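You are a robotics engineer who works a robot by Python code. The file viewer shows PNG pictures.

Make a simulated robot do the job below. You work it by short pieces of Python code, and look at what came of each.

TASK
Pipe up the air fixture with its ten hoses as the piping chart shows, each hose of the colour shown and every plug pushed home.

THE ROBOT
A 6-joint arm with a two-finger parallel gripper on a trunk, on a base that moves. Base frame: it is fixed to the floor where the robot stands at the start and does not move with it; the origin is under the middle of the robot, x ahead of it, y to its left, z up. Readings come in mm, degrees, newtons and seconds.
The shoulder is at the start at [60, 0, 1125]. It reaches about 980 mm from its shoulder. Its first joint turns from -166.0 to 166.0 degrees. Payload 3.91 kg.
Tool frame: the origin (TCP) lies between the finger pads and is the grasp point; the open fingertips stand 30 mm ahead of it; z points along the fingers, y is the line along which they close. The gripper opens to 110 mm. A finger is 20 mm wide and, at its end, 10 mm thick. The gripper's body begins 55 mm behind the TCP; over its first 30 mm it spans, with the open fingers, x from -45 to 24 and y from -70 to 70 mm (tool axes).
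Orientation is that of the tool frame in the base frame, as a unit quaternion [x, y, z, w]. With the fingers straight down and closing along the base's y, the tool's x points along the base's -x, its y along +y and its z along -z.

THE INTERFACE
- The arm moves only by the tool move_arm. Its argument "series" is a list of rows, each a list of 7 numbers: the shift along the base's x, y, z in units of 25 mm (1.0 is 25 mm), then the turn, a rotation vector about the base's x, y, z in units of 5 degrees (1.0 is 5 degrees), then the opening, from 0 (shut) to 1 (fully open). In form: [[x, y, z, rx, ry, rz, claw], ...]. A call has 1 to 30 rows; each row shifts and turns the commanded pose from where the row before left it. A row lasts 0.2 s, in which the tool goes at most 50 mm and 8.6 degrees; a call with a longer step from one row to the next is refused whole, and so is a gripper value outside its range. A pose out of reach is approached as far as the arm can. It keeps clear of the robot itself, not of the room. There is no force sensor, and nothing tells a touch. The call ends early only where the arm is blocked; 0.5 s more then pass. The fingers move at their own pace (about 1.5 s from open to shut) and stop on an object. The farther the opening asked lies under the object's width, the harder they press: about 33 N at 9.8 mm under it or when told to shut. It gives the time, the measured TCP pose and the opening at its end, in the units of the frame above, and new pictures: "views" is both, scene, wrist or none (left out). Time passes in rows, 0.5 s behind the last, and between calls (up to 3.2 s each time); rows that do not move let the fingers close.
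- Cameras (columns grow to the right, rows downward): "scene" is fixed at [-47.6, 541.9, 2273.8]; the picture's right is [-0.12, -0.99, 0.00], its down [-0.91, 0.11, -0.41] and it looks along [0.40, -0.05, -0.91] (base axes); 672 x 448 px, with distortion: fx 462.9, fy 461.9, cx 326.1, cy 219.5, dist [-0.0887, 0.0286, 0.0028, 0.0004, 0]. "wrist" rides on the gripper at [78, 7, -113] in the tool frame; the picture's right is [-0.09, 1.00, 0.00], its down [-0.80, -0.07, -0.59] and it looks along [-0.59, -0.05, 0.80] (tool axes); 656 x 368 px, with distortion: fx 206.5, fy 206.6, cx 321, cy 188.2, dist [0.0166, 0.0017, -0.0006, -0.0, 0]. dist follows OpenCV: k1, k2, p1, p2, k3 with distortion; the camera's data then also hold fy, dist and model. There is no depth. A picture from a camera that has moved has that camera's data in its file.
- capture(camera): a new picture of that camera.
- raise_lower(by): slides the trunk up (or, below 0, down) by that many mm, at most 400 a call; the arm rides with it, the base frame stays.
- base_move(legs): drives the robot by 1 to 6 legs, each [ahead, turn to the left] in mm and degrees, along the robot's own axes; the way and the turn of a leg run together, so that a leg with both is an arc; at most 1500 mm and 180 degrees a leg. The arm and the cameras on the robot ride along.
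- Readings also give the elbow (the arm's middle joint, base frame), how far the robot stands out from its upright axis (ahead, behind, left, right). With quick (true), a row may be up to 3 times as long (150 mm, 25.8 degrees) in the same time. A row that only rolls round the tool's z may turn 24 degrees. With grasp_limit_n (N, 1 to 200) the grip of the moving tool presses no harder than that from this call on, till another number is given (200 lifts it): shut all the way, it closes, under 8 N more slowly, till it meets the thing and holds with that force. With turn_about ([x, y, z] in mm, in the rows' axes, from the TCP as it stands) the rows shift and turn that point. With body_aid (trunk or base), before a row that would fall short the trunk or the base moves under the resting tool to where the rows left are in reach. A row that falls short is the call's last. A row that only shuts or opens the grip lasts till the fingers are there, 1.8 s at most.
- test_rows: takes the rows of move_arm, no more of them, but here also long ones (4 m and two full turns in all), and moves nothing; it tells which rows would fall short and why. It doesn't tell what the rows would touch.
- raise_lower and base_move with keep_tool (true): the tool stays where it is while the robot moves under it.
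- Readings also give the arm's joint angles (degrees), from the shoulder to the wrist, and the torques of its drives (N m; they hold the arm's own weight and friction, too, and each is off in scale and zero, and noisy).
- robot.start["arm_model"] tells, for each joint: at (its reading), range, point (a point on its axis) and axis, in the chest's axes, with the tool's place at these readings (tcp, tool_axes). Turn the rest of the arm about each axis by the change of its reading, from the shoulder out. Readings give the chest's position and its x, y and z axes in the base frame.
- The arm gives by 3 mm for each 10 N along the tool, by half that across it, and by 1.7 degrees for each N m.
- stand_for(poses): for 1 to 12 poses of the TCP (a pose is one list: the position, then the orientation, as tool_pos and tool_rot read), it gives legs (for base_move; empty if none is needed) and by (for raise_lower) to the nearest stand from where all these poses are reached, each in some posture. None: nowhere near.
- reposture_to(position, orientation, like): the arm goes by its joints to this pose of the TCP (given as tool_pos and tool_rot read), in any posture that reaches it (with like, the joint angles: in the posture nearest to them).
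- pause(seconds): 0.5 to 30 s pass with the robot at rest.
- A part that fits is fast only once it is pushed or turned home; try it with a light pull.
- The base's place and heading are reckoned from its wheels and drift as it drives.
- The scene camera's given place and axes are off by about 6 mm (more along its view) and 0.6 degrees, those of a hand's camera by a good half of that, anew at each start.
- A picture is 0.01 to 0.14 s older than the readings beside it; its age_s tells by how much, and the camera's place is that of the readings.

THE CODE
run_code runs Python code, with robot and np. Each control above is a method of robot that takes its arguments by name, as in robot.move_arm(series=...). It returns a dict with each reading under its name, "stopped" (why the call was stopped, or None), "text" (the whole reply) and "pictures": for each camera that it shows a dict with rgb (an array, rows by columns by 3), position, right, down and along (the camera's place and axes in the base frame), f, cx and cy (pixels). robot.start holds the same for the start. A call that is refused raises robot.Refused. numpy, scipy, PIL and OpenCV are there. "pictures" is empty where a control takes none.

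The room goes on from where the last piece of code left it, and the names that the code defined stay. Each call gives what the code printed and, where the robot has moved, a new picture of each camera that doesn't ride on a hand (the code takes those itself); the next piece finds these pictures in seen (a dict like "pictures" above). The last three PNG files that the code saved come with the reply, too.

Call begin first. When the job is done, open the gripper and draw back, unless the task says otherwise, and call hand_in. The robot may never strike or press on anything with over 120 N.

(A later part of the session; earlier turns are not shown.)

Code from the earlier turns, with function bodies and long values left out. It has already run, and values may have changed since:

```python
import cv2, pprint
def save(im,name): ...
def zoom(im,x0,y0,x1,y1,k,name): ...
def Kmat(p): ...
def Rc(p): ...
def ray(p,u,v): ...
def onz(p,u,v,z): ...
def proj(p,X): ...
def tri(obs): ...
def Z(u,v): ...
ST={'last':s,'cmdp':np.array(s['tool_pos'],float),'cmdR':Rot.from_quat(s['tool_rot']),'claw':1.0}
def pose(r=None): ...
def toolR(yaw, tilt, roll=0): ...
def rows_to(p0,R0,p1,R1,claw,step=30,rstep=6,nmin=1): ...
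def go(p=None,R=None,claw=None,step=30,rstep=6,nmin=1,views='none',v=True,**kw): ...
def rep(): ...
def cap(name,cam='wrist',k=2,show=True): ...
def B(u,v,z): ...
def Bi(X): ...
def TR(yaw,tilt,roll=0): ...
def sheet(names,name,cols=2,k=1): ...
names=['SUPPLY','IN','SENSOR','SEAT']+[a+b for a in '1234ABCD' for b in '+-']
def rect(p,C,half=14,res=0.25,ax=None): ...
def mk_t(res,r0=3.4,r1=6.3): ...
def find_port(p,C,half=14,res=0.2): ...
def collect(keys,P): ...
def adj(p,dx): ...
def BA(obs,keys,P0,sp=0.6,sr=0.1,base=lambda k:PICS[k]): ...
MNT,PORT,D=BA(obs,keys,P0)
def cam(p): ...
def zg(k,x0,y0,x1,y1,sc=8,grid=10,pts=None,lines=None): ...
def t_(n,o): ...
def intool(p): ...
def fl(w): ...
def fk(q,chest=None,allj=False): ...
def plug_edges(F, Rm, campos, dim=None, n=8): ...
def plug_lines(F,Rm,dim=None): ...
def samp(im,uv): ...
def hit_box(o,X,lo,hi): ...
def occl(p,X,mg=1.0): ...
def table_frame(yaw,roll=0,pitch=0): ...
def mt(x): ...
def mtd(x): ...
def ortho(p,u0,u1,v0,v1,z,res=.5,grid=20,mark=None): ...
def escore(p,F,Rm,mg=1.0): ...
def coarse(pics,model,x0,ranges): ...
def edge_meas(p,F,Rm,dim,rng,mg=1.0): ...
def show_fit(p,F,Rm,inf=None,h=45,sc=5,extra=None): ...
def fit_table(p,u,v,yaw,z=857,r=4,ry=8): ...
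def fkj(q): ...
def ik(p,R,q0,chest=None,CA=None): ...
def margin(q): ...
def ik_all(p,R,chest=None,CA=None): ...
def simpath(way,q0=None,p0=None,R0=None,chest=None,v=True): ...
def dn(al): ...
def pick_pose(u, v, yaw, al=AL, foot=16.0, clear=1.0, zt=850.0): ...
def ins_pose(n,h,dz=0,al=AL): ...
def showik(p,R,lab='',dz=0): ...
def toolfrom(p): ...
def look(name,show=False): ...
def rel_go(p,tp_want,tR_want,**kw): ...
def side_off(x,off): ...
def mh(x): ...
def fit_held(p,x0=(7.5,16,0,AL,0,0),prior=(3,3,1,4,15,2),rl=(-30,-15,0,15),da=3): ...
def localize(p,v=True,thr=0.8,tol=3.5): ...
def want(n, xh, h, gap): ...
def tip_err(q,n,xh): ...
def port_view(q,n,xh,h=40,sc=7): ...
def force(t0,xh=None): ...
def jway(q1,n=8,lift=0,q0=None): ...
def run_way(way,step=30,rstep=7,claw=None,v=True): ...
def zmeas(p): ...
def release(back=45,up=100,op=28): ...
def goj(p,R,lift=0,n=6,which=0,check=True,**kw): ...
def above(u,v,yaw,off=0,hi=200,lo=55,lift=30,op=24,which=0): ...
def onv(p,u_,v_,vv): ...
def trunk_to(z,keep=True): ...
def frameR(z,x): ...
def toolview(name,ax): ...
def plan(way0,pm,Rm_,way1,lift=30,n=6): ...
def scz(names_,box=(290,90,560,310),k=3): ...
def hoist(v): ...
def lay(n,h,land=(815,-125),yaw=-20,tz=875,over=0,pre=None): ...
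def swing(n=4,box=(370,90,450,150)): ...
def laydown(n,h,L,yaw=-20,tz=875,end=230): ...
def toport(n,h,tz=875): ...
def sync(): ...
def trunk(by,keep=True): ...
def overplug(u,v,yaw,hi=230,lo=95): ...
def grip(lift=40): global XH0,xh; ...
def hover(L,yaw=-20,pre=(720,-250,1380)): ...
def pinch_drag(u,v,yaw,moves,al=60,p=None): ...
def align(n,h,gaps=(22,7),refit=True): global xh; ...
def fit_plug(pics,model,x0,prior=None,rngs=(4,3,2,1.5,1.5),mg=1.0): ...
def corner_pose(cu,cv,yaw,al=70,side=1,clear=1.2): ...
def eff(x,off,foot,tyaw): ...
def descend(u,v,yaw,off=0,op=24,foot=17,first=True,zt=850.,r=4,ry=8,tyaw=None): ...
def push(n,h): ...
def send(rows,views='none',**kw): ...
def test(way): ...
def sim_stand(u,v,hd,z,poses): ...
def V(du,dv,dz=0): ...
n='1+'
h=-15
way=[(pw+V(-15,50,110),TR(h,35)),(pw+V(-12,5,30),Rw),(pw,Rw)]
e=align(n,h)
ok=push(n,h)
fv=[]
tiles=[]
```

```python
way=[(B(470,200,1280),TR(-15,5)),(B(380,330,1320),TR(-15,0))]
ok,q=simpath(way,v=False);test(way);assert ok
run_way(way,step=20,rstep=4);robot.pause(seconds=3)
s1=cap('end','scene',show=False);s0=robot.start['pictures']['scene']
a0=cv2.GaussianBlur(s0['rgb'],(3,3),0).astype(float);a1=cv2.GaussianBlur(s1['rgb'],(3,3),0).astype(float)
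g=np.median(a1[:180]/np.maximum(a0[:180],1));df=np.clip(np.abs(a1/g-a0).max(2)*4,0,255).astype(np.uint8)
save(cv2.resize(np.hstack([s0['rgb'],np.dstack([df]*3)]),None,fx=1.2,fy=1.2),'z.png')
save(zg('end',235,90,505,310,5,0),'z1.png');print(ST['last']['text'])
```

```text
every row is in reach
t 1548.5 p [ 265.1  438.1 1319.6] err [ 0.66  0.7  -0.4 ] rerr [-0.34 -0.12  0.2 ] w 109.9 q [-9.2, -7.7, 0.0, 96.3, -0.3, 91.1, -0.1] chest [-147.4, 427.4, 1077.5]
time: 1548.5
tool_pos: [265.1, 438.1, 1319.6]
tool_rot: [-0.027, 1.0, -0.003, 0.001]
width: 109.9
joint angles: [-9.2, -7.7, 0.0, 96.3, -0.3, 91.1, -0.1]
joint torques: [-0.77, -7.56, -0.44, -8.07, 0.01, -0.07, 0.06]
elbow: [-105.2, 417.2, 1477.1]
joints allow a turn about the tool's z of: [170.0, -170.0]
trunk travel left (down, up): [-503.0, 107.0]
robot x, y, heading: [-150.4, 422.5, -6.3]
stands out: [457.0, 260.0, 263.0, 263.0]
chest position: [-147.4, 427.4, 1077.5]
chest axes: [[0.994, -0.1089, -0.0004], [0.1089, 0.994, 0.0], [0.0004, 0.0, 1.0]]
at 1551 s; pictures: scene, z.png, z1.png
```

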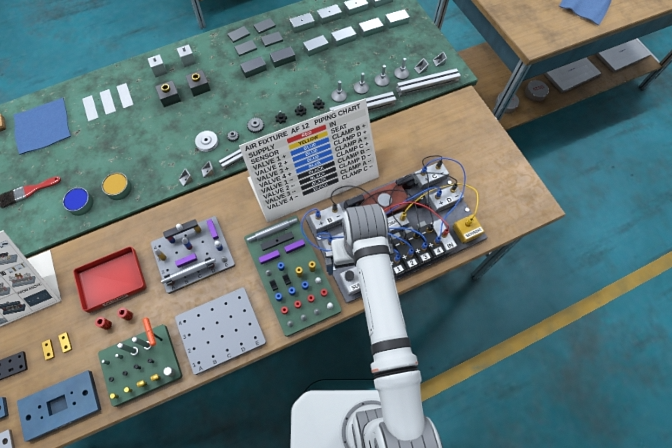

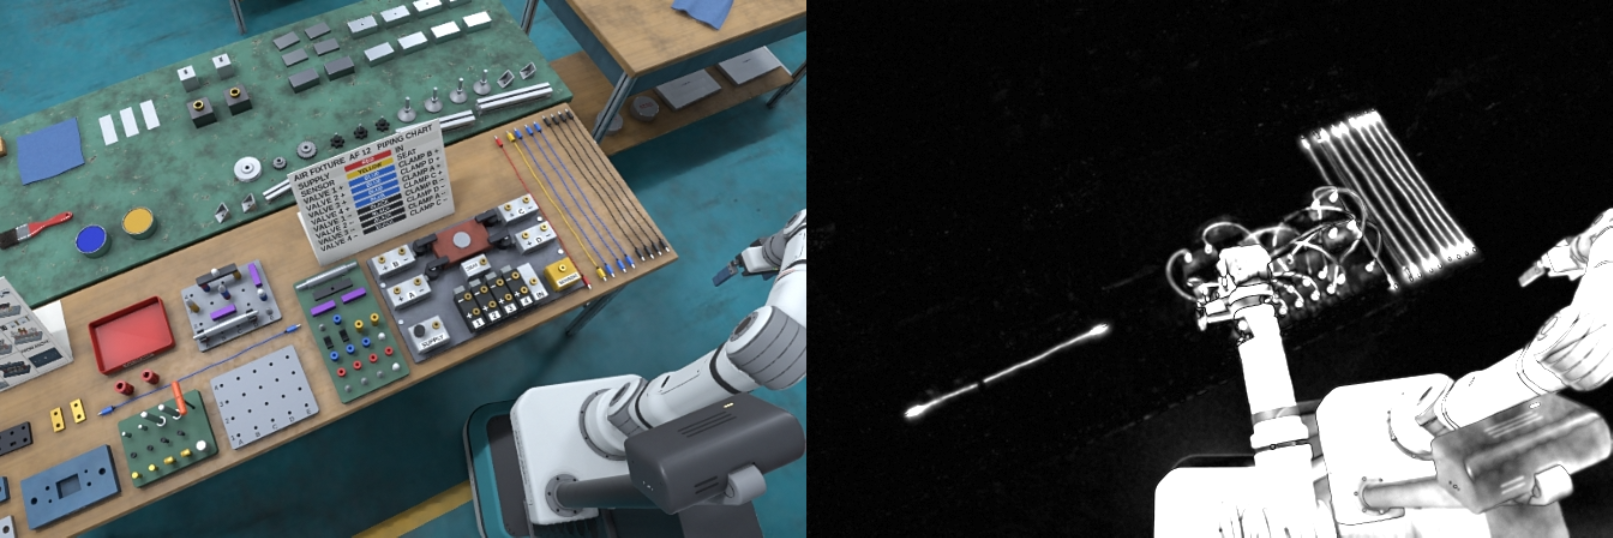

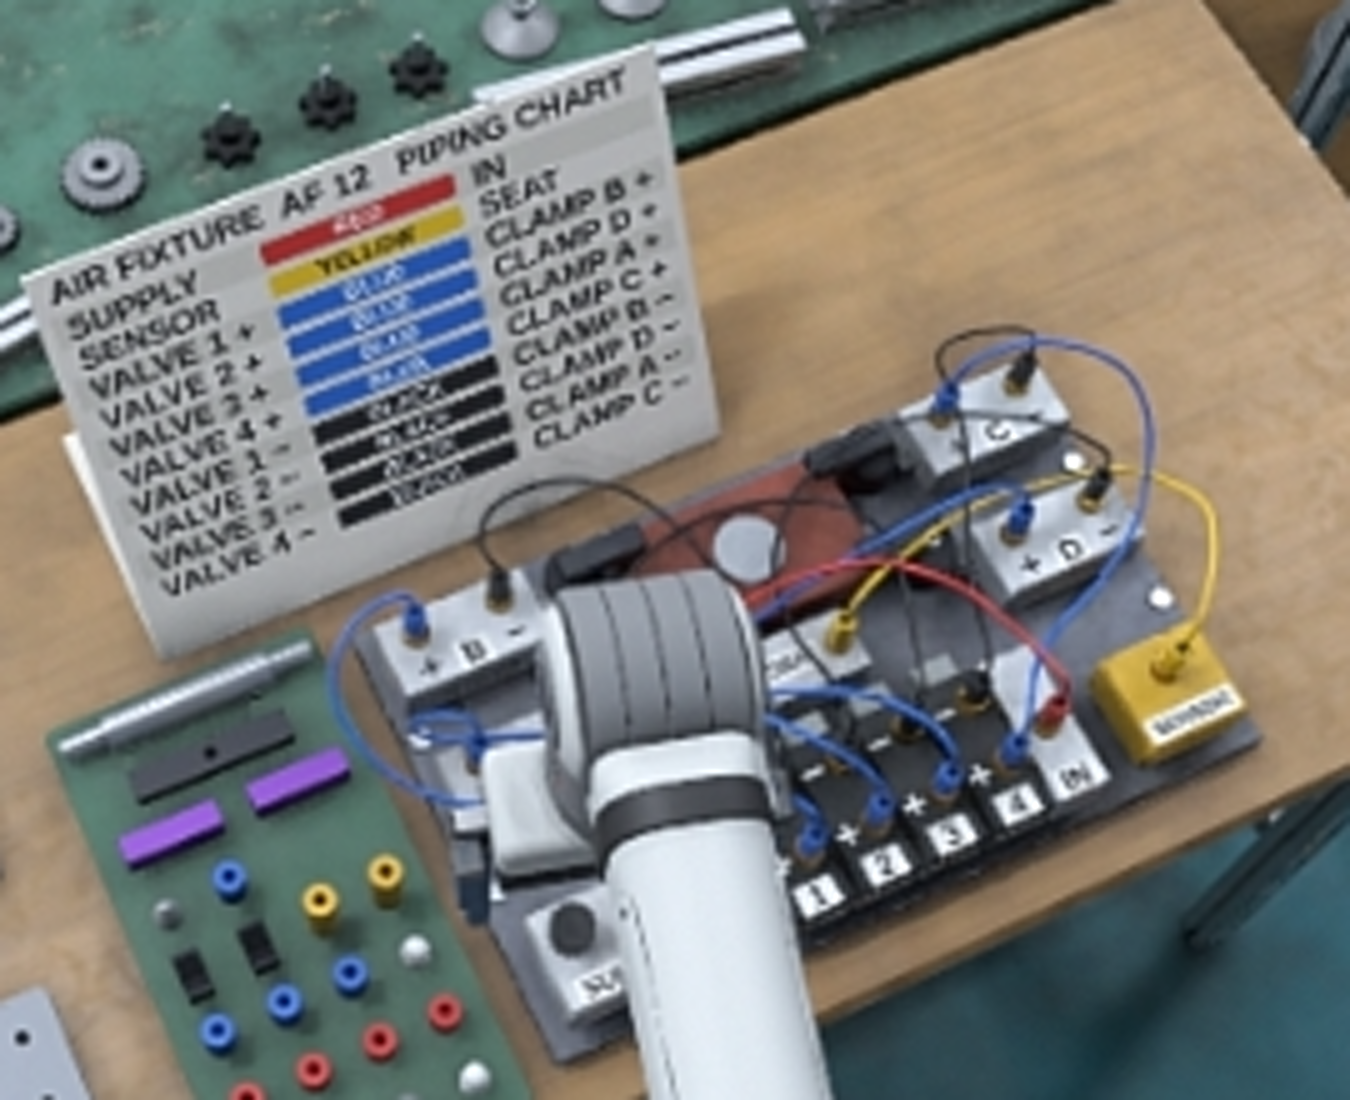

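Request:
hand_in()

```text
Handed in.
```

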